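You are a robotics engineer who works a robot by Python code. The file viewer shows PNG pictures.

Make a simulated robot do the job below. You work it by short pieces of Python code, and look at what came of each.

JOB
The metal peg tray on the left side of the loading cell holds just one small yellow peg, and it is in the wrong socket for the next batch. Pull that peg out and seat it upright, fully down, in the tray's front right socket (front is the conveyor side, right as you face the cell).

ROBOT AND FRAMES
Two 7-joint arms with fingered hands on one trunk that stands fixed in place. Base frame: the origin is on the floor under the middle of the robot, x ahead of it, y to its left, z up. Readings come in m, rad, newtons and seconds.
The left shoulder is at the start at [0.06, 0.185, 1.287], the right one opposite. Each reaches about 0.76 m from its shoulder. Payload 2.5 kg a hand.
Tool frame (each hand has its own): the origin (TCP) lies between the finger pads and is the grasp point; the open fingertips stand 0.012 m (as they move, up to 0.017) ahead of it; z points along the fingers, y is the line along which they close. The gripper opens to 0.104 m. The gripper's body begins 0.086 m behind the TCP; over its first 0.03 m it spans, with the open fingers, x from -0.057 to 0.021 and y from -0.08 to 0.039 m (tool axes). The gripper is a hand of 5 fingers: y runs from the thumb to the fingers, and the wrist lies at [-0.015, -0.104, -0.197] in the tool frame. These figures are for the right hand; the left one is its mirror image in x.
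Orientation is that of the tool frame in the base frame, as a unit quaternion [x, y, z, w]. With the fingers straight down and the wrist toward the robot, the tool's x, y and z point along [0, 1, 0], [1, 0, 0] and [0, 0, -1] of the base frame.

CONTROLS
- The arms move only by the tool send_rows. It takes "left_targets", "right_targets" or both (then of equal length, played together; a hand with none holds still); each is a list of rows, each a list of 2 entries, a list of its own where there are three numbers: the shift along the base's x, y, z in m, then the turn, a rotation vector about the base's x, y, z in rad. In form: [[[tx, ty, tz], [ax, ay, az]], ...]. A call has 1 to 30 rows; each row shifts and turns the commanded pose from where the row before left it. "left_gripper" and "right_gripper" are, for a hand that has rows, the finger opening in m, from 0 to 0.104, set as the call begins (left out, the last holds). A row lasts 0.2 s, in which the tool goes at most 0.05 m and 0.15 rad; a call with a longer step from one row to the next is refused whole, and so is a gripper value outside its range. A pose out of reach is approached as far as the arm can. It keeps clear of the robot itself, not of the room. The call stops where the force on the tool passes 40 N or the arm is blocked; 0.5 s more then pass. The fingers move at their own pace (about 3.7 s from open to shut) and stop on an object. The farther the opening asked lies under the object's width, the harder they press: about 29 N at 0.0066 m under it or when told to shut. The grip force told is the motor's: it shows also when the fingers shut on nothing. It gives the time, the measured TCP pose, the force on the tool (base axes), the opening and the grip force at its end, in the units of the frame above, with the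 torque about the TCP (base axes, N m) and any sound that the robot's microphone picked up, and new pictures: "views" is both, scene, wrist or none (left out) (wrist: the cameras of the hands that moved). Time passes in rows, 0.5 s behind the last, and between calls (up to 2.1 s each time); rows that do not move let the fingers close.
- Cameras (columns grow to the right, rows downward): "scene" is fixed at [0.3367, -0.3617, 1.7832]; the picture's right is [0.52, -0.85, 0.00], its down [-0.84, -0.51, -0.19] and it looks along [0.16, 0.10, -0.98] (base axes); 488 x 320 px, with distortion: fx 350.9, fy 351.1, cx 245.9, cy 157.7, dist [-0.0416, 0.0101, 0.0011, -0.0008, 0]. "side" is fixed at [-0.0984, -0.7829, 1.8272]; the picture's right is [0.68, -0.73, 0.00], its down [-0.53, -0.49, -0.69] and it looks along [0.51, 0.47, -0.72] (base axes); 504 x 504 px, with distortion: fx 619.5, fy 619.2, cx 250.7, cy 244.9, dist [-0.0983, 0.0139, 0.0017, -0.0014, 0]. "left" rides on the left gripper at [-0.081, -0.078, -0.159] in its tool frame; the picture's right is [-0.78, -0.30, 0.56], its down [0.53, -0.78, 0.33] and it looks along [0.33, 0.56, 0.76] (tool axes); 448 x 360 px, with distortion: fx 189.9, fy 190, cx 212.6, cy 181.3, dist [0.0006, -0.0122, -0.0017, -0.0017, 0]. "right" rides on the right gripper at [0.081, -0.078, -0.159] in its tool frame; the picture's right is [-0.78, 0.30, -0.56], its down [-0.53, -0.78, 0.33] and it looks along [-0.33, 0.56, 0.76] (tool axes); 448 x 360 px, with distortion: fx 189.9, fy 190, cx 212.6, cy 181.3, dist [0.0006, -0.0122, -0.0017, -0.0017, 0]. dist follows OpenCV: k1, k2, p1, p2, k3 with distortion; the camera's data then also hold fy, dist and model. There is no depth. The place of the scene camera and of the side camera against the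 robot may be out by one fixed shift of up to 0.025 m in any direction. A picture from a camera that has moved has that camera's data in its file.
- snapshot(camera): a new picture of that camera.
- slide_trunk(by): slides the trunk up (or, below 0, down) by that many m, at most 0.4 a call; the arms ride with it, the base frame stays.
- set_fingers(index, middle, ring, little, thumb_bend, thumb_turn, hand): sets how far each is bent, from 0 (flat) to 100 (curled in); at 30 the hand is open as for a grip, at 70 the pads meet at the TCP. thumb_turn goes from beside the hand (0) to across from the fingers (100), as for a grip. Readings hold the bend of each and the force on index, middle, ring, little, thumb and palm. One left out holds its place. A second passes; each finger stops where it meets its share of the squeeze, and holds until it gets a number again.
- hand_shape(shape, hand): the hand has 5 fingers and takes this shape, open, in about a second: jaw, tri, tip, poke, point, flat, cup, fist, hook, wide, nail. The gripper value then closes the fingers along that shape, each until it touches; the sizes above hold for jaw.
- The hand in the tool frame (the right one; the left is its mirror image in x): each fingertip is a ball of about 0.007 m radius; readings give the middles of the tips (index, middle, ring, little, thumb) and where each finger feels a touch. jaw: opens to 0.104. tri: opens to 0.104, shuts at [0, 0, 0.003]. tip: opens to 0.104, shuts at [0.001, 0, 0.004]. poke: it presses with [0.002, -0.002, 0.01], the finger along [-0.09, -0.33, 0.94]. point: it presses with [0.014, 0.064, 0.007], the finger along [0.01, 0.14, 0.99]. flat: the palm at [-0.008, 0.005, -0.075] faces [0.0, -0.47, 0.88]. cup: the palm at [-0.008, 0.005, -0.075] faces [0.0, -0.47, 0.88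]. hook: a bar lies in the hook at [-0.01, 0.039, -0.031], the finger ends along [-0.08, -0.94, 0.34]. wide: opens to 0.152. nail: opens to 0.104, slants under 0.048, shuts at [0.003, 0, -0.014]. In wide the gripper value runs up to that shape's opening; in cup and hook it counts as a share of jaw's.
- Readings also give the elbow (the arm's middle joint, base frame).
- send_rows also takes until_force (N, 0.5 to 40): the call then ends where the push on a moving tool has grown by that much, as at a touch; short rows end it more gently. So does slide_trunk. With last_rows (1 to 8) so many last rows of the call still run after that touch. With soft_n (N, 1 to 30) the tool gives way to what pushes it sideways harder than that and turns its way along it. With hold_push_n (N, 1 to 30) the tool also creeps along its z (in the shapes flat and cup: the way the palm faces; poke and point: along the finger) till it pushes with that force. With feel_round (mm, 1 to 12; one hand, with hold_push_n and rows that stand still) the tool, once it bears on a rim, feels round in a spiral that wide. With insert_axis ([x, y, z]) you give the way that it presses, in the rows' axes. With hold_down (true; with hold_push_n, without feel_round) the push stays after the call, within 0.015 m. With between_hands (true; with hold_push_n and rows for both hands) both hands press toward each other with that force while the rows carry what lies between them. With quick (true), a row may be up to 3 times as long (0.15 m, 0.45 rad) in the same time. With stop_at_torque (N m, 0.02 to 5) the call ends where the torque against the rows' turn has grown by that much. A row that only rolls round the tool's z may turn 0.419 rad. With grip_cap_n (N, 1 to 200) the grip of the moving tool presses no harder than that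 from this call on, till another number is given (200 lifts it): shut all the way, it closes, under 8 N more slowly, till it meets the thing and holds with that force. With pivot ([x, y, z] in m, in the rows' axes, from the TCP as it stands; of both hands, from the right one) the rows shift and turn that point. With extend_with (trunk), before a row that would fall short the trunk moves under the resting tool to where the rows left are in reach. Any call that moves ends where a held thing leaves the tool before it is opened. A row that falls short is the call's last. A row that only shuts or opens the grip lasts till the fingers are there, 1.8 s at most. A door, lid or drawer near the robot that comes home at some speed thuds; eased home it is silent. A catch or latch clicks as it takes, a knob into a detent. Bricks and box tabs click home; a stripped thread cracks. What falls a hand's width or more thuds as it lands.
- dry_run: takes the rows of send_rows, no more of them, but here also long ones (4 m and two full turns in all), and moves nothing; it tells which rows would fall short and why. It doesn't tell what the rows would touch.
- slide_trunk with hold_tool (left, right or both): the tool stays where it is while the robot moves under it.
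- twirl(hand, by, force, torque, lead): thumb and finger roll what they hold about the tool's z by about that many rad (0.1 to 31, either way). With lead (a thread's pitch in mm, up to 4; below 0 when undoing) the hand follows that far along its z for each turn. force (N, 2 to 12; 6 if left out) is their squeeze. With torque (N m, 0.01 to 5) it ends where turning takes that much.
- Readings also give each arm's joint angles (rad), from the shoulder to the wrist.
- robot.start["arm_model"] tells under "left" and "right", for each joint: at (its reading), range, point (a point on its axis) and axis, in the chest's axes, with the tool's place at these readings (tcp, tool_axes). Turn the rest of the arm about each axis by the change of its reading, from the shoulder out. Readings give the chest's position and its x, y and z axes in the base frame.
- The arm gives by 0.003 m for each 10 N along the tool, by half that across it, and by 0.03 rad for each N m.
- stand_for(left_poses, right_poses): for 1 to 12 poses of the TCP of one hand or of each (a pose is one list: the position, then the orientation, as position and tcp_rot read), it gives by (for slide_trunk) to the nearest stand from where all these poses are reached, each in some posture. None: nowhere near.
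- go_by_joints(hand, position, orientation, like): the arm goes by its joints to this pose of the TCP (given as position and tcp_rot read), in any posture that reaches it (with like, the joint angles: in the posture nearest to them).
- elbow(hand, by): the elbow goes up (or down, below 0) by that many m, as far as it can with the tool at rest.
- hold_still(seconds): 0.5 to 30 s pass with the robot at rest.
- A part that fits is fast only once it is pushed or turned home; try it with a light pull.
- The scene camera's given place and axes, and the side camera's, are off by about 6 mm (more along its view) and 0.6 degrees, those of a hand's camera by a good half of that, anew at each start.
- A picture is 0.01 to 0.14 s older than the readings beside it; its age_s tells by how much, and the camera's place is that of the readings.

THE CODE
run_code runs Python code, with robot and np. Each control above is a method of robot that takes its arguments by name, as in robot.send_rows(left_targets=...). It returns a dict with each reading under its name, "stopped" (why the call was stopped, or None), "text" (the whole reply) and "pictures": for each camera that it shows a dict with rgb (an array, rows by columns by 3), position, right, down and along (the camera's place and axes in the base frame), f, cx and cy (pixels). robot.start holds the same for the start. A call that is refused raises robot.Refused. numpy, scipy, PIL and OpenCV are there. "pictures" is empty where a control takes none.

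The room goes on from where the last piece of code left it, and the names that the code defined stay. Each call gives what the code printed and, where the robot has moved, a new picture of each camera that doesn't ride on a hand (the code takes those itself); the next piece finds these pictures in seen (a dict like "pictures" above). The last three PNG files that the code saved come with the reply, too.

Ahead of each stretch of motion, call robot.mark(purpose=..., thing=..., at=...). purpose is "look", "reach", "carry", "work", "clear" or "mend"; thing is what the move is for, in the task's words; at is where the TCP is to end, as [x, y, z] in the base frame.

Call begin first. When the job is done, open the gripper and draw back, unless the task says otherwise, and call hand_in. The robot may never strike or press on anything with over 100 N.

Request:
begin()

```text
The code runs in /workdir/runs/start0.
clock: 0.0
left_position: [0.5316, -0.0099, 1.1717]
left_tcp_rot: [0.707, 0.707, 0.0, 0.0]
left_ft_force: [-0.1, 0.7, 0.8]
left_moment: [0.0, 0.02, 0.03]
left_grip_width: 0.1036
left_grip_force: 0.0
left_shape: jaw
left_bend: [30.0, 30.0, 30.0, 30.0, 30.0, 97.0]
left_finger forces: [0.1, 0.0, 0.0, 0.0, 0.0, 0.0]
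left_fingertips: [[-0.0046, 0.0584, 0.0028], [0.0112, 0.0591, 0.0042], [0.0281, 0.0598, 0.0003], [0.0427, 0.0575, -0.0186], [-0.0001, -0.0592, 0.0026]]
left_joint angles: [1.347, 0.145, -0.953, 1.492, 0.649, -1.798, 0.949]
left_elbow: [0.3241, 0.2077, 1.2404]
right_position: [0.2999, -0.3713, 1.0977]
right_tcp_rot: [0.707, 0.707, 0.0, 0.0]
right_ft_force: [-0.3, 0.6, 0.2]
right_moment: [-0.01, -0.02, -0.01]
right_grip_width: 0.1038
right_grip_force: 0.0
right_shape: jaw
right_bend: [30.0, 30.0, 30.0, 30.0, 30.0, 97.0]
right_finger forces: [0.0, 0.0, 0.0, 0.0, 0.0, 0.1]
right_fingertips: [[0.0062, 0.0577, 0.0029], [-0.0115, 0.0589, 0.0041], [-0.0282, 0.0584, 0.0002], [-0.0426, 0.0565, -0.0187], [0.0002, -0.0586, 0.0022]]
right_joint angles: [-0.545, 0.866, 1.038, 2.344, 1.234, -1.576, 0.133]
right_elbow: [-0.0157, -0.4019, 1.144]
trunk travel left (down, up): [-0.682, 0.258]
chest position: [-0.0002, -0.0002, 1.2872]
chest axes: [[1.0, 0.0, 0.0], [0.0, 1.0, 0.0], [0.0, 0.0, 1.0]]
at 0 s; pictures: scene, side
```

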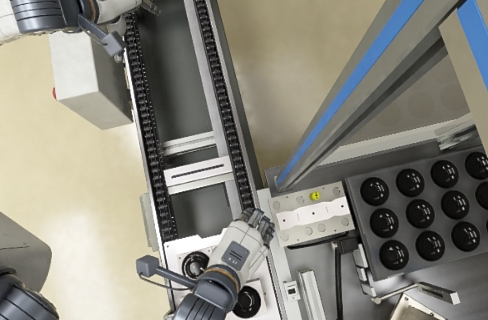

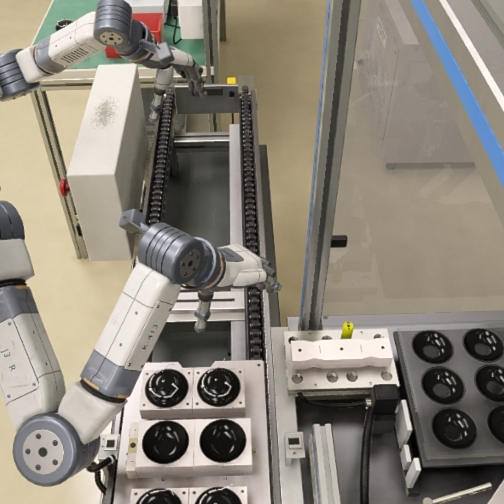

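```python
from PIL import Image
import cv2
print(robot.start.keys())
for k,v in robot.start['pictures'].items():
    print(k,{a:b for a,b in v.items() if a!='rgb'})
P={c:robot.snapshot(camera=c) for c in ['scene','side','right','left']}
print(P['scene'].keys())
def crop(img,box,s,name):
    im=Image.fromarray(img).crop(box); im=im.resize((im.width*s,im.height*s),Image.BICUBIC); im.save(name)
sc=P['scene']['pictures']['scene']; sd=P['side']['pictures']['side']; rr=P['right']['pictures']['right']
crop(sc['rgb'],(255,160,375,260),8,'a.png')
crop(sd['rgb'],(270,305,410,415),7,'b.png')
crop(rr['rgb'],(0,0,448,360),2,'c.png')
print(robot.start['arm_model'])
```

```text
dict_keys(['stopped', 'text', 'clock', 'left_position', 'left_tcp_rot', 'left_ft_force', 'left_moment', 'left_grip_width', 'left_grip_force', 'left_shape', 'left_bend', 'left_finger forces', 'left_fingertips', 'left_joint angles', 'left_elbow', 'right_position', 'right_tcp_rot', 'right_ft_force', 'right_moment', 'right_grip_width', 'right_grip_force', 'right_shape', 'right_bend', 'right_finger forces', 'right_fingertips', 'right_joint angles', 'right_elbow', 'trunk travel left (down, up)', 'chest position', 'chest axes', 'pictures', 'arm_model'])
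scene {'position': array([ 0.3367, -0.3617,  1.7832]), 'right': array([ 0.522, -0.853,  0.   ]), 'down': array([-0.838 , -0.5128, -0.1865]), 'along': array([ 0.159 ,  0.0973, -0.9825]), 'f': 350.9, 'cx': 245.9, 'cy': 157.7, 'fy': 351.1, 'dist': array([-0.0416,  0.0101,  0.0011, -0.0008,  0.    ]), 'model': 'radial', 'age_s': 0.092}
right {'position': array([ 0.2215, -0.2898,  1.2575]), 'right': array([ 0.2939, -0.7781,  0.5553]), 'down': array([-0.7779, -0.5323, -0.334 ]), 'along': array([ 0.5554, -0.3338, -0.7616]), 'f': 189.9, 'cx': 212.6, 'cy': 181.3, 'fy': 190.0, 'dist': array([ 0.0006, -0.0122, -0.0017, -0.0017,  0.    ]), 'model': 'radial', 'age_s': 0.046}
left {'position': array([ 0.4528, -0.0906,  1.3305]), 'right': array([-0.2964, -0.7757, -0.557 ]), 'down': array([-0.7766,  0.5353, -0.3322]), 'along': array([ 0.556 ,  0.3341, -0.7611]), 'f': 189.9, 'cx': 212.6, 'cy': 181.3, 'fy': 190.0, 'dist': array([ 0.0006, -0.0122, -0.0017, -0.0017,  0.    ]), 'model': 'radial', 'age_s': 0.024}
side {'position': array([-0.0984, -0.7829,  1.8272]), 'right': array([ 0.6833, -0.7301,  0.    ]), 'down': array([-0.5257, -0.492 , -0.6939]), 'along': array([ 0.5066,  0.4742, -0.7201]), 'f': 619.5, 'cx': 250.7, 'cy': 244.9, 'fy': 619.2, 'dist': array([-0.0983,  0.0139,  0.0017, -0.0014,  0.    ]), 'model': 'radial', 'age_s': 0.089}
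dict_keys(['stopped', 'text', 'taken', 'pictures'])
{'left': {'at': [1.34739, 0.14416, -0.95208, 1.49226, 0.64996, -1.79769, 0.94998], 'range': [[-1.15192, 2.96706], [-0.40143, 2.56563], [-2.56563, 2.56563], [0.03491, 2.51327], [-2.86234, 2.86234], [-2.00713, 2.00713], [-3.00197, 3.00197]], 'point': [[0.06, 0.1262, 0.0], [0.06, 0.185, 0.0], [0.1382, 0.1966, -0.0178], [0.3254, 0.2077, -0.0484], [0.3707, 0.1459, -0.0103], [0.4269, 0.0058, 0.0818], [0.4599, 0.0058, 0.0378]], 'axis': [[0.0, -1.0, 0.0], [0.2215, 0.0, 0.9752], [-0.965, -0.1437, 0.2192], [-0.0992, -0.5739, -0.8129], [-0.3177, 0.7924, -0.5207], [-0.6496, -0.582, -0.4893], [-0.6016, -0.0001, 0.7988]], 'slides': [False, False, False, False, False, False, False], 'tcp': [0.5313, -0.0092, -0.1155], 'tool_axes': [[-0.0003, 1.0, 0.0], [1.0, 0.0003, -0.0003], [-0.0003, 0.0, -1.0]]}, 'right': {'at': [-0.54489, 0.86551, 1.03882, 2.34398, 1.23342, -1.57586, 0.13247], 'range': [[-1.15192, 2.96706], [-0.40143, 2.56563], [-2.56563, 2.56563], [0.03491, 2.51327], [-2.86234, 2.86234], [-2.00713, 2.00713], [-3.00197, 3.00197]], 'point': [[0.06, -0.1262, 0.0], [0.06, -0.185, 0.0], [0.0328, -0.2467, -0.0449], [-0.0153, -0.4018, -0.1437], [0.0564, -0.4095, -0.0975], [0.1958, -0.3862, 0.0087], [0.2289, -0.3862, -0.0353]], 'axis': [[0.0, -1.0, 0.0], [-0.8551, 0.0, 0.5184], [-0.336, -0.7614, -0.5543], [-0.5367, -0.3288, 0.777], [0.7886, 0.1319, 0.6005], [0.1054, -0.9913, 0.0793], [0.6017, 0.0001, -0.7987]], 'slides': [False, False, False, False, False, False, False], 'tcp': [0.3002, -0.3712, -0.1886], 'tool_axes': [[0.0, 1.0, 0.0001], [1.0, 0.0, -0.0001], [-0.0001, 0.0001, -1.0]]}}
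at 0 s; pictures: a.png, b.png, c.png
```

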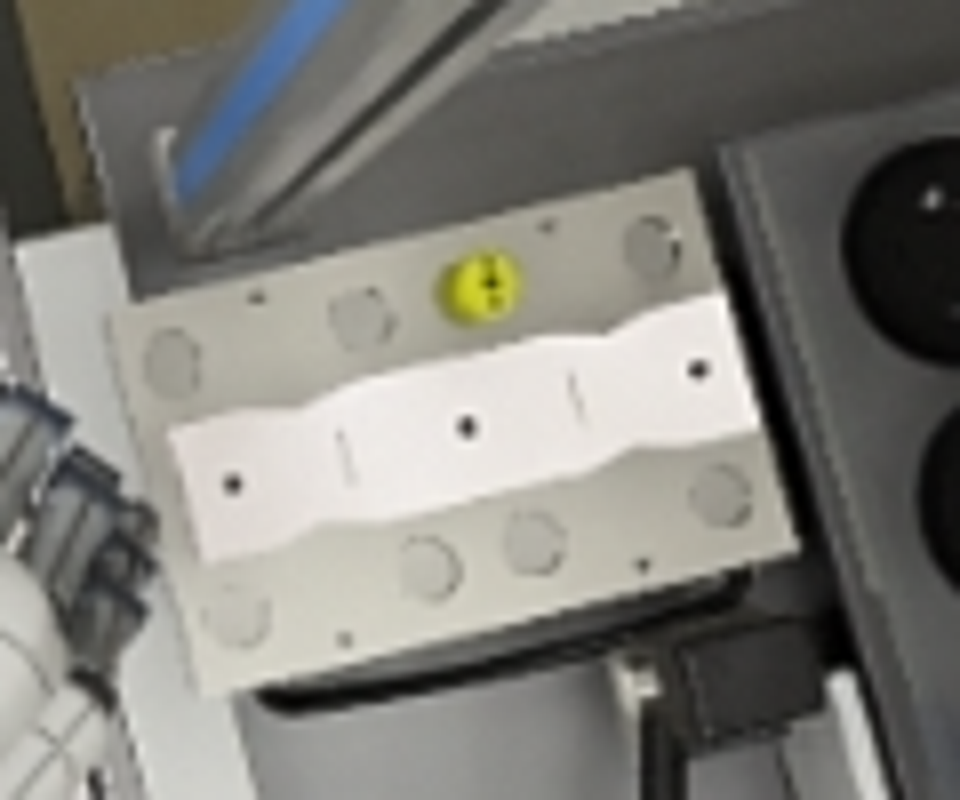

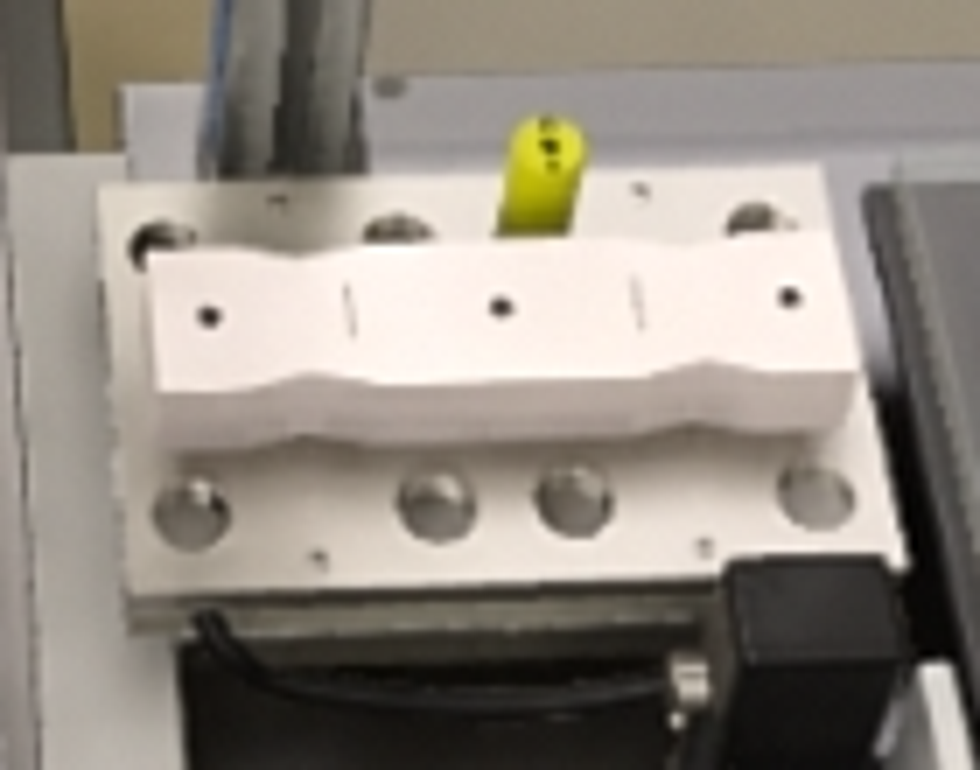

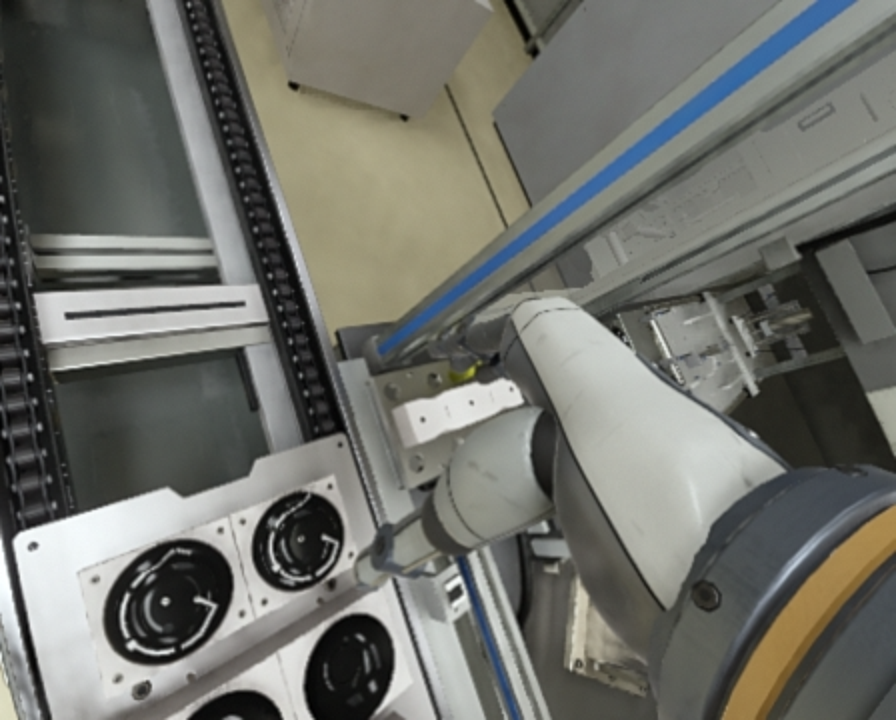

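```python
from scipy.spatial.transform import Rotation as Rot
np.set_printoptions(precision=4,suppress=True,linewidth=150)
def Kof(c): return np.array([[c['f'],0,c['cx']],[0,c['fy'],c['cy']],[0,0,1.]])
def Rof(c): return np.array([c['right'],c['down'],c['along']]).T
def ray(c,uv):
    p=cv2.undistortPoints(np.array(uv,float).reshape(1,1,2),Kof(c),np.array(c['dist'],float)).ravel()
    d=Rof(c)@np.array([p[0],p[1],1]); return np.array(c['position']),d/np.linalg.norm(d)
def proj(c,X):
    X=np.atleast_2d(X); Y=(X-c['position'])@Rof(c)
    p,_=cv2.projectPoints(Y.reshape(-1,1,3),np.zeros(3),np.zeros(3),Kof(c),np.array(c['dist'],float)); return p.reshape(-1,2)
def tri(obs):
    A=np.zeros((3,3));b=np.zeros(3);rs=[ray(c,uv) for c,uv in obs]
    for o,d in rs:
        M=np.eye(3)-np.outer(d,d);A+=M;b+=M@o
    X=np.linalg.solve(A,b)
    return X,[np.linalg.norm(np.cross(X-o,d)) for o,d in rs]
def onz(c,uv,z):
    o,d=ray(c,uv); return o+d*(z-o[2])/d[2]
fa=lambda u,v:(255+(u+.5)/8-.5,160+(v+.5)/8-.5)
fb=lambda u,v:(270+(u+.5)/7-.5,305+(v+.5)/7-.5)
fc=lambda u,v:((u+.5)/2-.5,(v+.5)/2-.5)
pts={'pegtop':((490,283),(549,146),None),'d1':((233,484),(209,316),(422,420)),'d2':((467,427),(501,306),(472,403)),'d3':((698,370),(790,296),(511,389)),
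'R1':((238,615),(192,513),(417,463)),'R2':((430,568),(437,504),None),'R3':((534,543),(573,499),None),'R4':((720,496),(816,493),None),
'L1':((173,361),(163,247),(393,392)),'L2':((363,317),(398,240),(435,380)),'L4':((653,246),(760,228),None),
's1':((345,639),(319,557),None),'s2':((643,565),(704,545),None),'s3':((257,297),(278,201),None),'s4':((547,227),(641,190),None),
'cFR':((205,695),(130,596),(405,488)),'cBR':((800,548),(908,570),None),'cBL':((692,168),(822,163),None),'cFL':((110,310),(100,184),(373,376))}
W={}
for k,(a,b,c) in pts.items():
    X,e=tri([(sc,fa(*a)),(sd,fb(*b))]); W[k]=X
    print(k,X,np.round(e,4), (proj(rr,X)[0],fc(*c)) if c else '')
crop(sc['rgb'],(0,0,488,320),3,'a.png')
crop(sd['rgb'],(0,0,504,504),2,'b.png')
crop(rr['rgb'],(165,155,285,265),8,'c.png')
```

```text
pegtop [ 0.4807 -0.4676  0.9641] [0.0023 0.0023] 
d1 [ 0.3924 -0.4336  0.9519] [0.0021 0.0021] (array([208.7353, 204.3735]), (210.75, 209.75))
d2 [ 0.4424 -0.4839  0.9524] [0.0021 0.0021] (array([233.6268, 196.3963]), (235.75, 201.25))
d3 [ 0.4924 -0.5342  0.9525] [0.0022 0.0022] (array([253.6142, 189.9388]), (255.25, 194.25))
R1 [ 0.3615 -0.4566  0.9248] [0.0019 0.0019] (array([205.7846, 225.9465]), (208.25, 231.25))
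R2 [ 0.4033 -0.4987  0.9254] [0.0018 0.0018] 
R3 [ 0.4262 -0.522   0.9259] [0.0021 0.0021] 
R4 [ 0.4681 -0.564   0.9245] [0.0024 0.0024] 
L1 [ 0.4161 -0.4012  0.9249] [0.0016 0.0016] (array([193.1476, 190.3768]), (196.25, 195.75))
L2 [ 0.4576 -0.4438  0.9258] [0.0015 0.0015] (array([214.8105, 185.2772]), (217.25, 189.75))
L4 [ 0.5229 -0.5093  0.9259] [0.0017 0.0017] 
s1 [ 0.372  -0.4873  0.9263] [0.0019 0.0019] 
s2 [ 0.4374 -0.5531  0.9259] [0.0018 0.0018] 
s3 [ 0.4463 -0.4135  0.9254] [0.0019 0.0019] 
s4 [ 0.5117 -0.4792  0.9253] [0.0024 0.0024] 
cFR [ 0.3359 -0.4599  0.9219] [0.0014 0.0014] (array([202.2831, 238.6655]), (202.25, 243.75))
cBR [ 0.4672 -0.5925  0.9221] [0.002 0.002] 
cBL [ 0.551  -0.5086  0.9247] [0.0022 0.0022] 
cFL [ 0.4193 -0.3771  0.9258] [0.0017 0.0017] (array([184.388 , 182.9071]), (186.25, 187.75))
at 0 s; pictures: a.png, b.png, c.png
```

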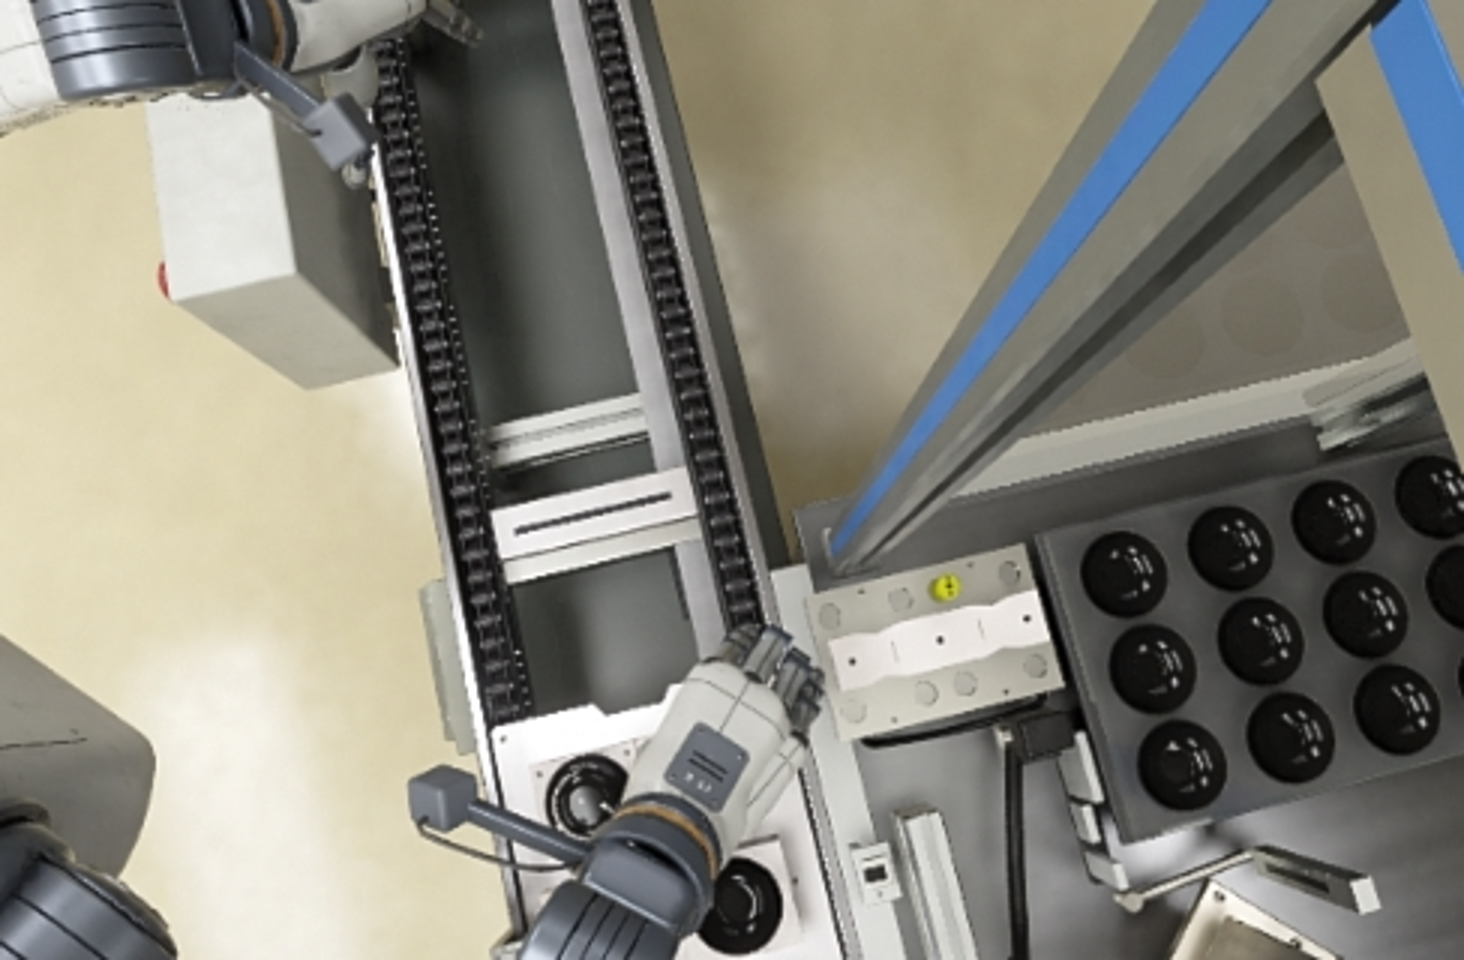

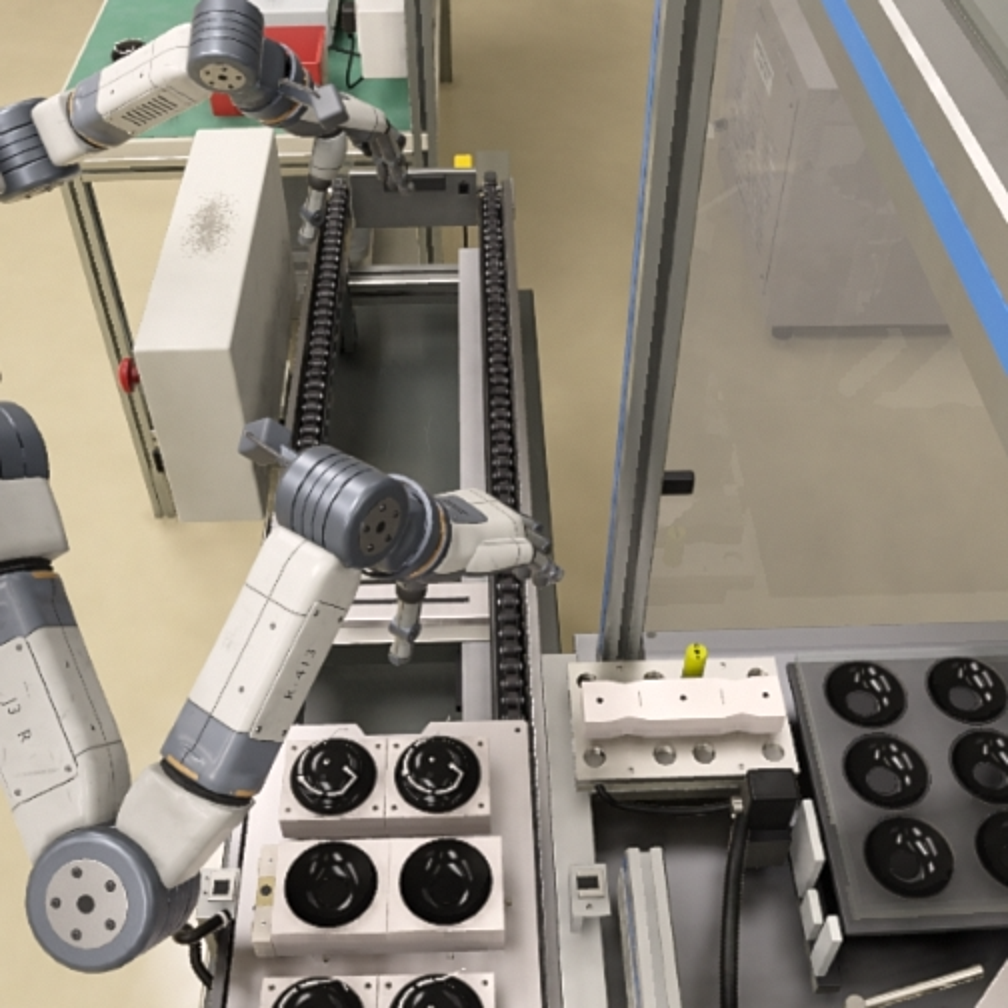

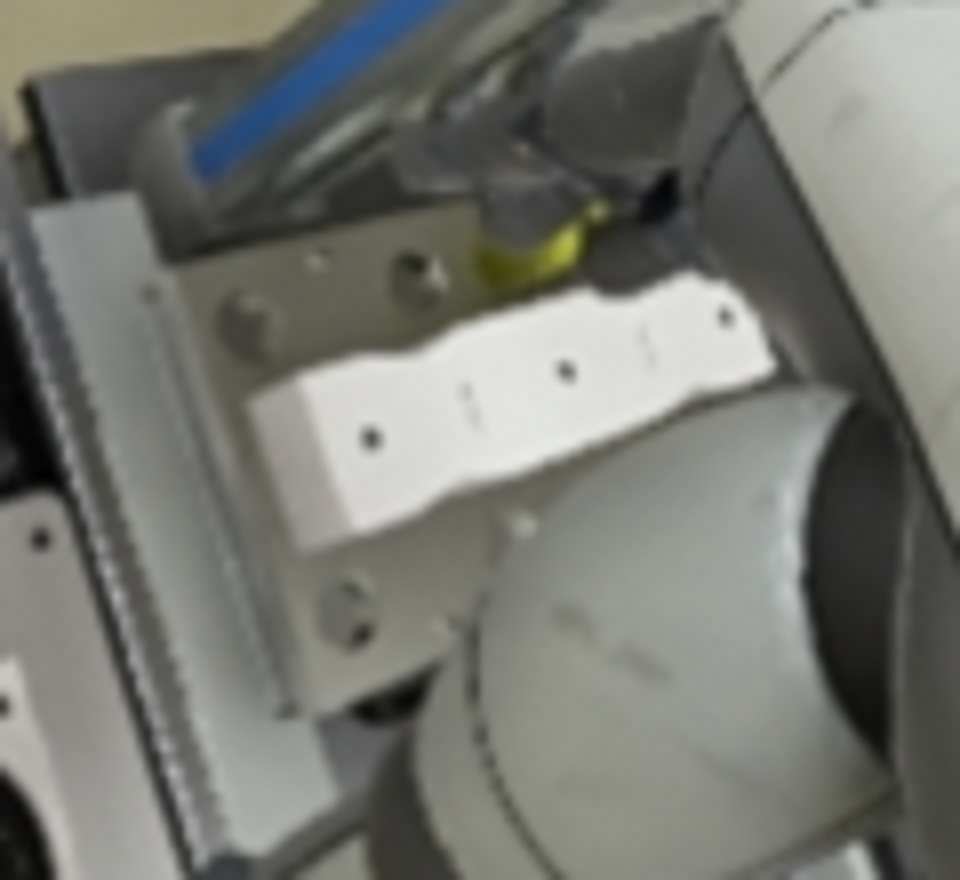

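```python
def avg(cam,n=8):
    cs=[robot.snapshot(camera=cam)['pictures'][cam] for i in range(n)]
    c=dict(cs[-1]); c['rgb']=np.mean([x['rgb'].astype(float) for x in cs],0).round().astype(np.uint8)
    print(cam,np.std([x['rgb'].astype(float) for x in cs],0).mean(), np.std([x['position'] for x in cs],0))
    return c
sc=avg('scene');sd=avg('side');rr=avg('right');ll=avg('left')
crop(ll['rgb'],(0,0,448,360),3,'a.png')
print(proj(ll,np.array([W['pegtop'],W['d1'],W['R1']])))
p=proj(ll,W['d2'])[0].astype(int)
crop(ll['rgb'],(p[0]-50,p[1]-50,p[0]+50,p[1]+50),9,'b.png');print(p)
crop(rr['rgb'],(0,0,448,360),3,'c.png')
print(robot.snapshot(camera='scene')['text'])
```

```text
scene 0.7053189236133388 [0. 0. 0.]
side 0.7264204556100219 [0. 0. 0.]
right 2.9585241674233327 [0. 0. 0.]
left 4.123515796358478 [0. 0. 0.]
[[  242.519    171.635 ]
 [ -401.0015   190.702 ]
 [-1287.5599   148.9892]]
[-312  254]
taken
at 0 s; pictures: a.png, b.png, c.png
```

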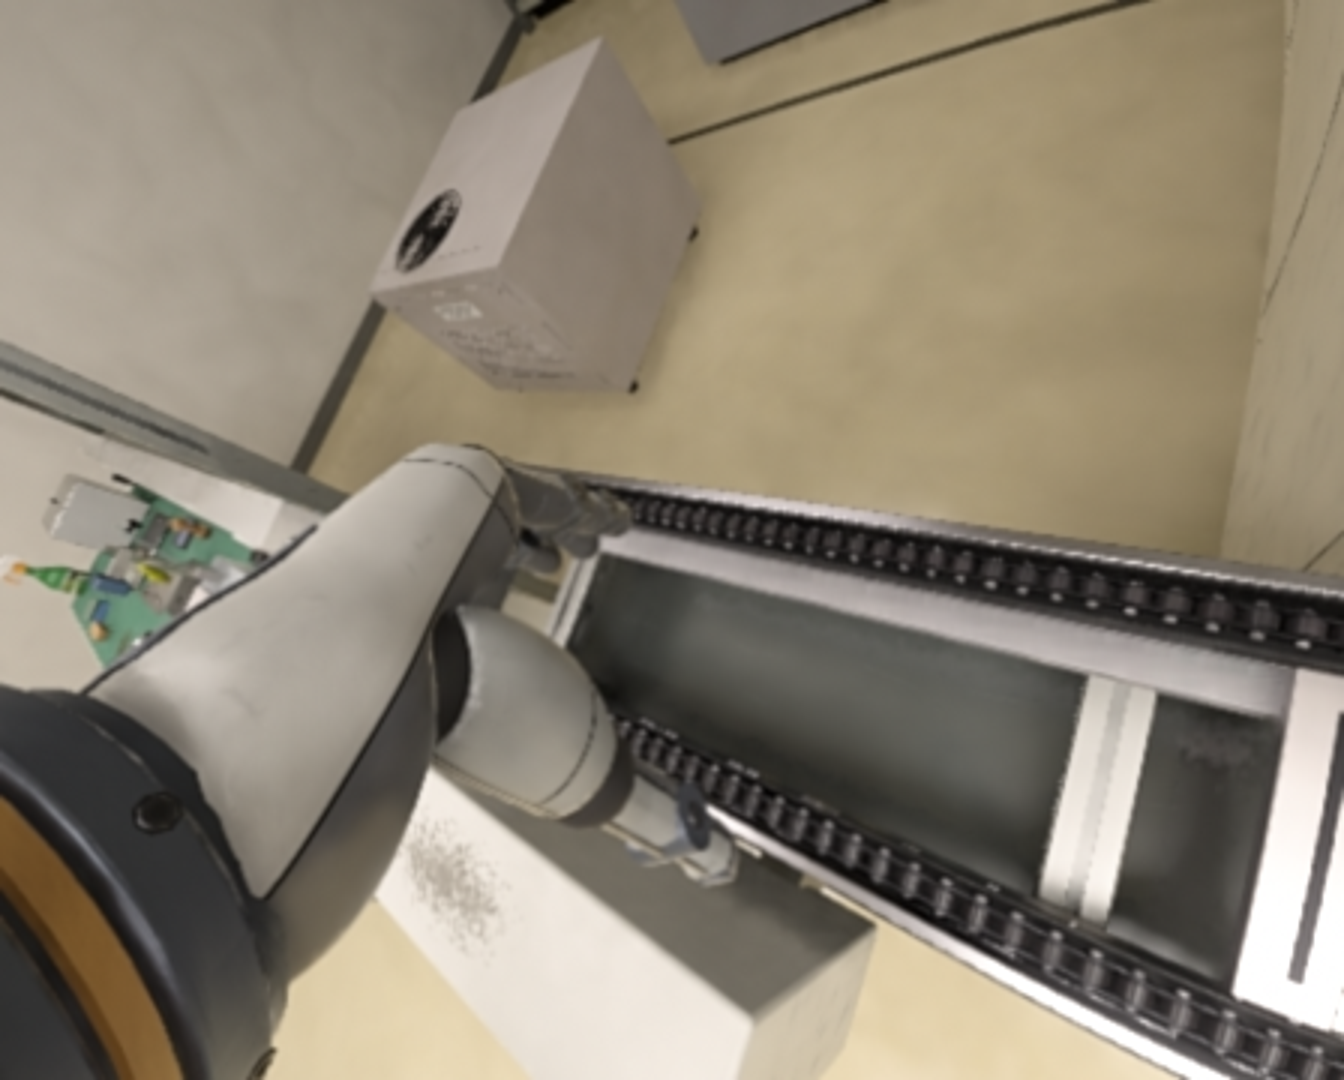

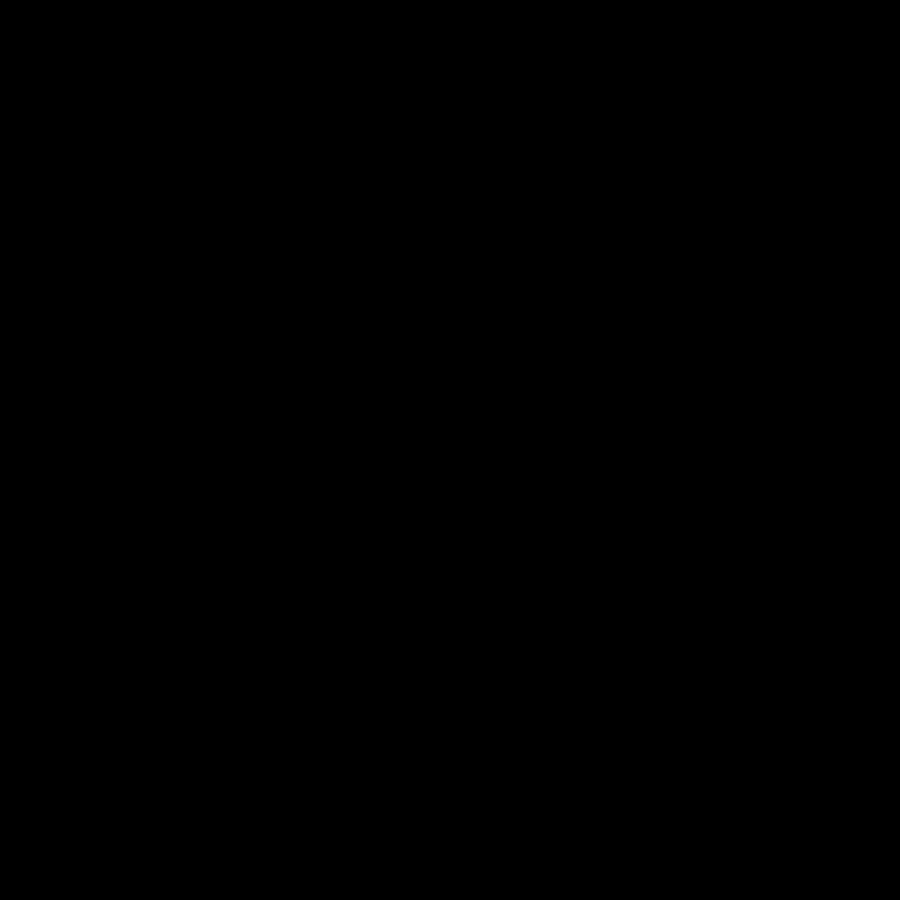

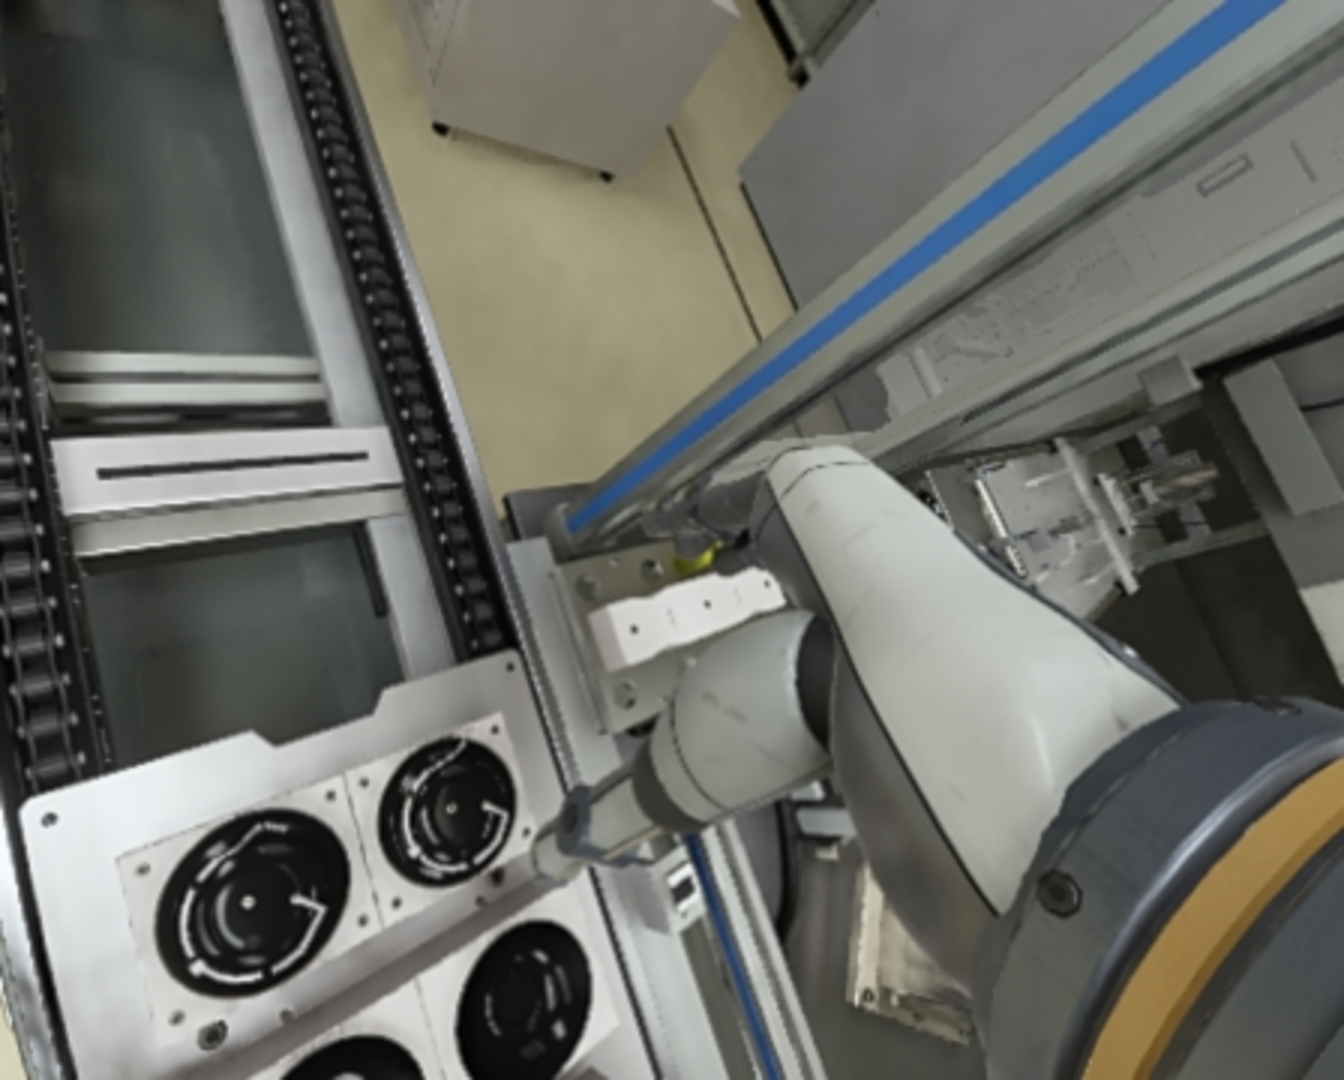

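```python
U=W['d3']-W['d1'];U[2]=0;U/=np.linalg.norm(U);V=np.array([-U[1],U[0],0]);O=W['d2']*[1,1,0]
print(U,V,np.degrees(np.arctan2(U[1],U[0])))
def cell(X): X=np.array(X); return np.array([(X-O)@U,(X-O)@V,X[2]])
for k in W: print(k,cell(W[k]))
def vline(obs):
    A=[];b=[]
    for c,uv in obs:
        o,d=ray(c,uv);n=np.array([-d[1],d[0]]);n/=np.linalg.norm(n);A.append(n);b.append(n@o[:2])
    x=np.linalg.lstsq(np.array(A),np.array(b),rcond=None)[0];return cell([*x,0]),np.array(A)@x-b
s3=lambda u,v:((u+.5)/3-.5,(v+.5)/3-.5)
print('blue',vline([(sc,s3(1000,322)),(sc,s3(1210,30)),(sd,fc(628,330)),(sd,fc(655,30))]))
print('leftedge',vline([(sc,s3(1156,0)),(sd,fc(657,0))]))
print('rightedge',vline([(sc,s3(1343,165)),(sc,s3(960,492)),(sd,fc(722,0)),(sd,fc(645,620))]))
print('tcp',cell(robot.start['right_position']),'cam',cell(rr['position']),'shoulder',cell([.06,-.185,1.287]))
def tips(r,h='right'):
    return np.array(r[h+'_position'])+Rot.from_quat(r[h+'_tcp_rot']).apply(np.array(r[h+'_fingertips']))
from PIL import ImageDraw
def over(c,X,box,s,name,gain=1):
    img=c['rgb'] if gain==1 else (255*(c['rgb']/255.)**(1/gain)).astype(np.uint8)
    im=Image.fromarray(img).crop(box); im=im.resize((im.width*s,im.height*s),Image.BICUBIC);d=ImageDraw.Draw(im)
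    if X is not None:
      for p in proj(c,X):
        u=(p[0]-box[0]+.5)*s-.5;v=(p[1]-box[1]+.5)*s-.5;d.ellipse((u-2,v-2,u+2,v+2),fill='red')
    im.save(name)
X=np.vstack([tips(robot.start),rr['position'],robot.start['right_elbow']])
over(sc,X,(125,195,295,320),6,'a.png');over(sd,X,(110,200,300,345),6,'b.png');over(rr,tips(robot.start),(150,130,310,310),6,'c.png')
```

```text
[ 0.7051 -0.7092  0.    ] [0.7092 0.7051 0.    ] -45.165818870897326
pegtop [0.0155 0.0387 0.9641]
d1 [-0.071   0.0001  0.9519]
d2 [0.     0.     0.9524]
d3 [0.0709 0.0001 0.9525]
R1 [-0.0764 -0.0381  0.9248]
R2 [-0.0171 -0.0382  0.9254]
R3 [ 0.0156 -0.0384  0.9259]
R4 [ 0.0749 -0.0383  0.9245]
L1 [-0.0772  0.0396  0.9249]
L2 [-0.0177  0.039   0.9258]
L4 [0.0748 0.0392 0.9259]
s1 [-0.0473 -0.0523  0.9263]
s2 [ 0.0456 -0.0524  0.9259]
s3 [-0.0472  0.0524  0.9254]
s4 [0.0455 0.0525 0.9253]
cFR [-0.0921 -0.0586  0.9219]
cBR [ 0.0945 -0.059   0.9221]
cBL [0.0941 0.0596 0.9247]
cFL [-0.092   0.059   0.9258]
blue (array([-0.0582,  0.0965,  0.    ]), array([ 0.0004, -0.0004, -0.0002,  0.0002]))
leftedge (array([-0.0555,  0.1143,  0.    ]), array([-0., -0.]))
rightedge (array([-0.0233,  0.0777,  0.    ]), array([-0.0007,  0.0007, -0.0009,  0.001 ]))
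tcp [-0.1803 -0.0217  1.0977] cam [-0.2934 -0.0198  1.2575] shoulder [-0.4816 -0.0604  1.287 ]
at 0 s; pictures: a.png, b.png, c.png
```

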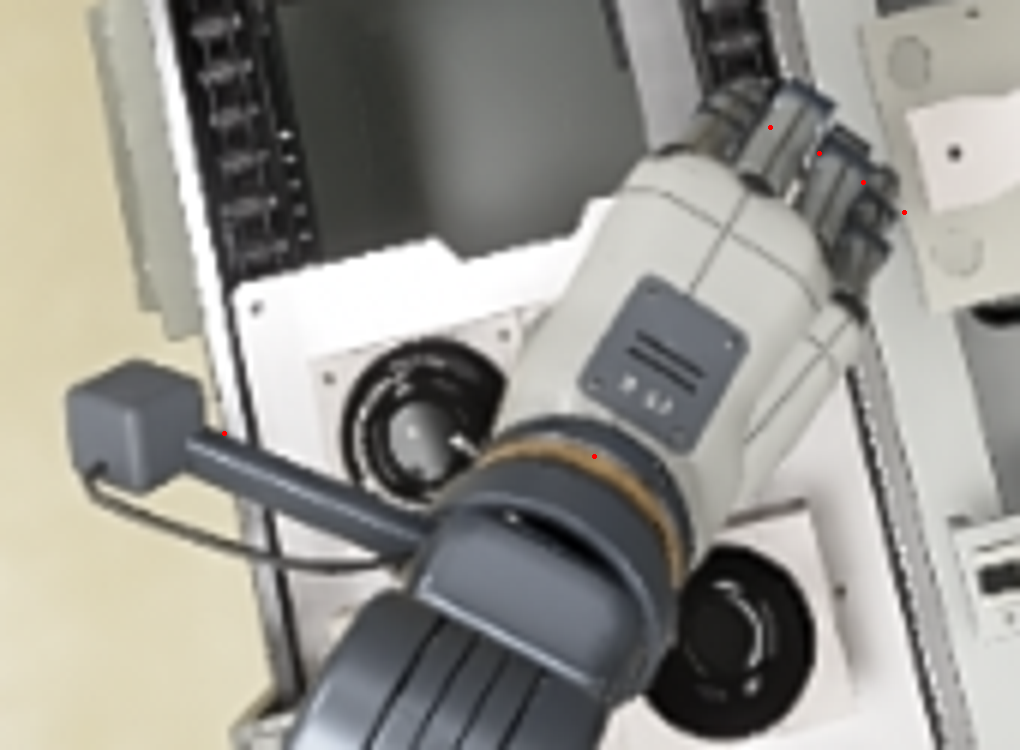

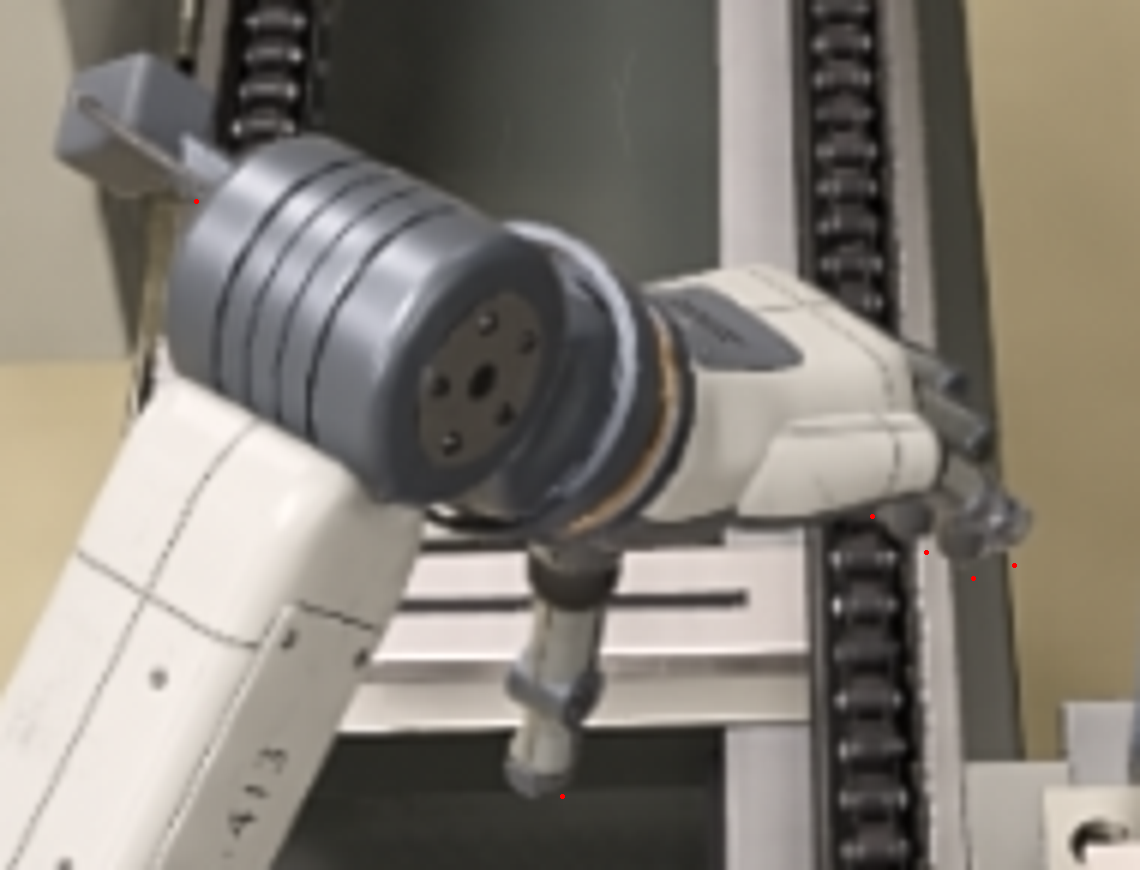

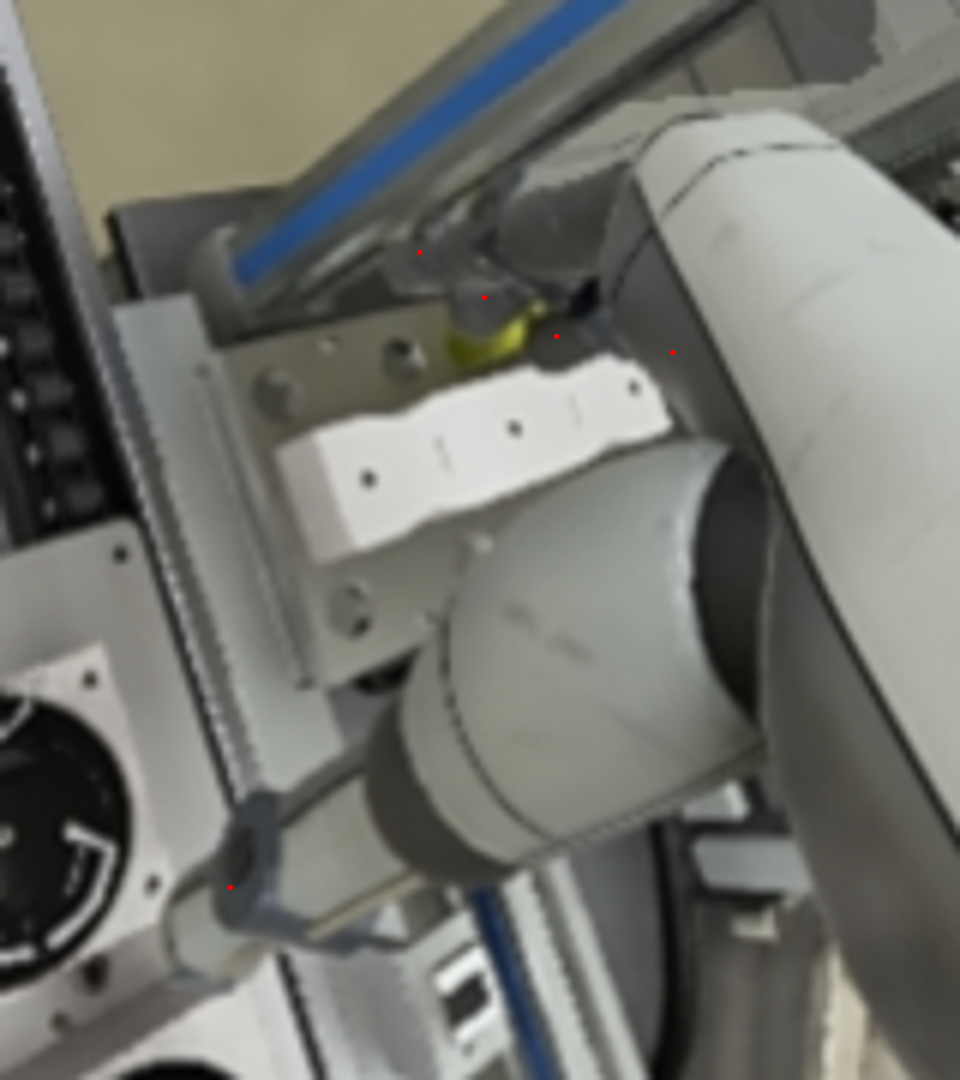

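```python
from scipy.optimize import least_squares
def blob(c,uv,r=2.5):
    g=c['rgb'].astype(float).mean(2);u,v=uv
    x0,y0=int(round(u)),int(round(v));R=int(np.ceil(r))
    ys,xs=np.mgrid[y0-R:y0+R+1,x0-R:x0+R+1];m=(xs-u)**2+(ys-v)**2<=(r+.3)**2
    z=g[ys,xs][m];xs=xs[m];ys=ys[m]
    f=lambda p:p[3]-p[4]*np.exp(-((xs-p[0])**2+(ys-p[1])**2)/(2*p[2]**2))-z
    s=least_squares(f,[u,v,1,z.max(),z.max()-z.min()]).x
    return (s[0],s[1]) if np.hypot(s[0]-u,s[1]-v)<r*.7 else (u,v)
fr=lambda u,v:(165+(u+.5)/8-.5,155+(v+.5)/8-.5)
CAM={'sc':sc,'sd':sd,'r0':rr};OBS=[]
for k,(a,b,c) in pts.items():
    if k[0]=='c' or k in('L1','L2','L4'): continue
    isd=k[0]=='d'
    OBS+= [('sc',k,blob(sc,fa(*a)) if isd else fa(*a),.15 if isd else .4),('sd',k,blob(sd,fb(*b)) if isd else fb(*b),.15 if isd else .4)]
for k in('L1','L2','L4'): OBS+=[('sc',k,fa(*pts[k][0]),.5),('sd',k,fb(*pts[k][1]),1.)]
for k,p in {'d1':(371,437),'d2':(567,371),'d3':(725,318)}.items(): OBS.append(('r0',k,blob(rr,fr(*p),2),.15))
OBS+=[('r0','R1',fr(347,610),.5),('r0','L1',fr(247,325),.5),('r0','L2',fr(417,280),.5)]
OBS+=[('sc','pa',blob(sc,s3(503,738),2),.3),('r0','pa',blob(rr,s3(50,820),4),.4),
('sc','pb',blob(sc,s3(540,774),2),.3),('r0','pb',blob(rr,s3(142,868),3.5),.4),
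('sd','pc',blob(sd,fc(517,731),2.5),.3),('r0','pc',blob(rr,s3(511,666),2.5),.3),
('sc','sl1',s3(516,530),.5),('r0','sl1',s3(98,473),.5),('sc','sl2',s3(671,495),.5),('r0','sl2',s3(368,456),.5),('sd','sl2',(110+747.5/6-.5,200+598.5/6-.5),.5)]
def adj(name,x):
    c=dict(CAM[name]);R=Rof(c);uu,_,vv=np.linalg.svd(R);R=uu@vv
    i={'sc':3,'sd':9}.get(name[:2],15)
    p=np.array(c['position'])+R@x[i:i+3]+(x[:3] if i<15 else 0)
    R=R@Rot.from_rotvec(x[i+3:i+6]).as_matrix()
    c['position']=p;c['right'],c['down'],c['along']=R.T;return c
SIG=np.array([.013]*3+[.003,.003,.006]+[.006]*3+[.003,.003,.006]+[.006]*3+[.002,.002,.003]+[.0036]*3)
def BA(verbose=True):
    names=sorted({o[1] for o in OBS})
    X0=[tri([(CAM[o[0]],o[2]) for o in OBS if o[1]==n])[0] for n in names]
    def f(x):
        cs={n:adj(n,x) for n in CAM};Xs=dict(zip(names,x[21:].reshape(-1,3)))
        return np.concatenate([x[:21]/SIG]+[(proj(cs[c],Xs[n])[0]-uv)/s for c,n,uv,s in OBS])
    s=least_squares(f,np.r_[np.zeros(21),np.ravel(X0)],x_scale=.003,loss='soft_l1',f_scale=2)
    sd_=np.sqrt(np.diag(np.linalg.inv(s.jac.T@s.jac)))
    Xs=dict(zip(names,s.x[21:].reshape(-1,3)))
    if verbose:
        print('cost',s.cost,'\n',s.x[:21].reshape(-1,3))
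        for i,n in enumerate(names): print(n,Xs[n],sd_[21+3*i:24+3*i])
        r=s.fun[21:].reshape(-1,2)
        for o,e in zip(OBS,r):
            if np.abs(e).max()>2: print('out',o[:2],e*o[3])
    return s.x[:21],Xs
xc,XS=BA()
def Rth(th):
    a=np.arctan2(U[1],U[0])+np.radians(th)
    return Rot.from_rotvec([0,0,a])*Rot.from_quat([.70710678,.70710678,0,0])
r=robot.start
p0=np.array(r['right_position']);R0=Rot.from_quat(r['right_tcp_rot'])
pg=XS['pegtop'];
rows=[[list(pg+[0,0,.05]-p0),list((Rth(25)*R0.inv()).as_rotvec())],[[0,0,-.06],[0,0,0]],[[0,0,.06],[0,0,0]],[list((XS['R1']-pg)*[1,1,0]),[0,0,-np.radians(35)]],[[0,0,-.06],[0,0,0]]]
print(robot.dry_run(right_targets=rows)['text'])
over(sd,None,(335,315,362,345),30,'a.png');over(sc,None,(302,183,328,209),30,'b.png');over(sd,None,(288,365,365,392),16,'c.png')
```

```text
cost 2.581631355176503 
 [[-0.0045 -0.0089 -0.0038]
 [ 0.0009  0.0001  0.    ]
 [-0.0002  0.002   0.0008]
 [-0.0007  0.0003  0.    ]
 [-0.0003 -0.0012 -0.0005]
 [-0.0001 -0.0002 -0.0002]
 [ 0.0001 -0.0005 -0.0006]]
L1 [ 0.4112 -0.411   0.9216] [0.0038 0.003  0.0059]
L2 [ 0.4528 -0.4534  0.9226] [0.0042 0.0034 0.0059]
L4 [ 0.5176 -0.5189  0.9236] [0.005  0.004  0.0067]
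R1 [ 0.3564 -0.4662  0.9216] [0.0033 0.0034 0.0055]
R2 [ 0.3981 -0.5082  0.9226] [0.0037 0.0037 0.0057]
R3 [ 0.421  -0.5315  0.9232] [0.0039 0.004  0.0057]
R4 [ 0.4628 -0.5735  0.9221] [0.0043 0.0044 0.0058]
d1 [ 0.3874 -0.4431  0.9485] [0.0034 0.0032 0.0051]
d2 [ 0.4374 -0.4934  0.9488] [0.0038 0.0036 0.0051]
d3 [ 0.4871 -0.5436  0.9496] [0.0043 0.0041 0.0051]
pa [ 0.1896 -0.2375  0.9065] [0.0033 0.0036 0.0187]
pb [ 0.1867 -0.28    0.9328] [0.003  0.0024 0.0134]
pc [ 0.3421 -0.3911  0.8991] [0.0032 0.0029 0.0059]
pegtop [ 0.4755 -0.4772  0.9614] [0.0043 0.0035 0.0053]
s1 [ 0.3669 -0.4968  0.9233] [0.0034 0.0036 0.0057]
s2 [ 0.4321 -0.5626  0.9234] [0.004  0.0042 0.0057]
s3 [ 0.4411 -0.423   0.9223] [0.0041 0.0031 0.006 ]
s4 [ 0.5064 -0.4888  0.9228] [0.0047 0.0036 0.006 ]
sl1 [ 0.3368 -0.1425  0.8706] [0.0034 0.0038 0.0085]
sl2 [ 0.4332 -0.2427  0.8732] [0.0043 0.0028 0.0074]
every row is in reach
right fingertips at the last pose, as now bent (base frame): [[0.395, -0.51, 0.949], [0.381, -0.521, 0.948], [0.367, -0.53, 0.952], [0.354, -0.537, 0.971], [0.323, -0.418, 0.95]]
at 0 s; pictures: scene, side, a.png, b.png, c.png
```

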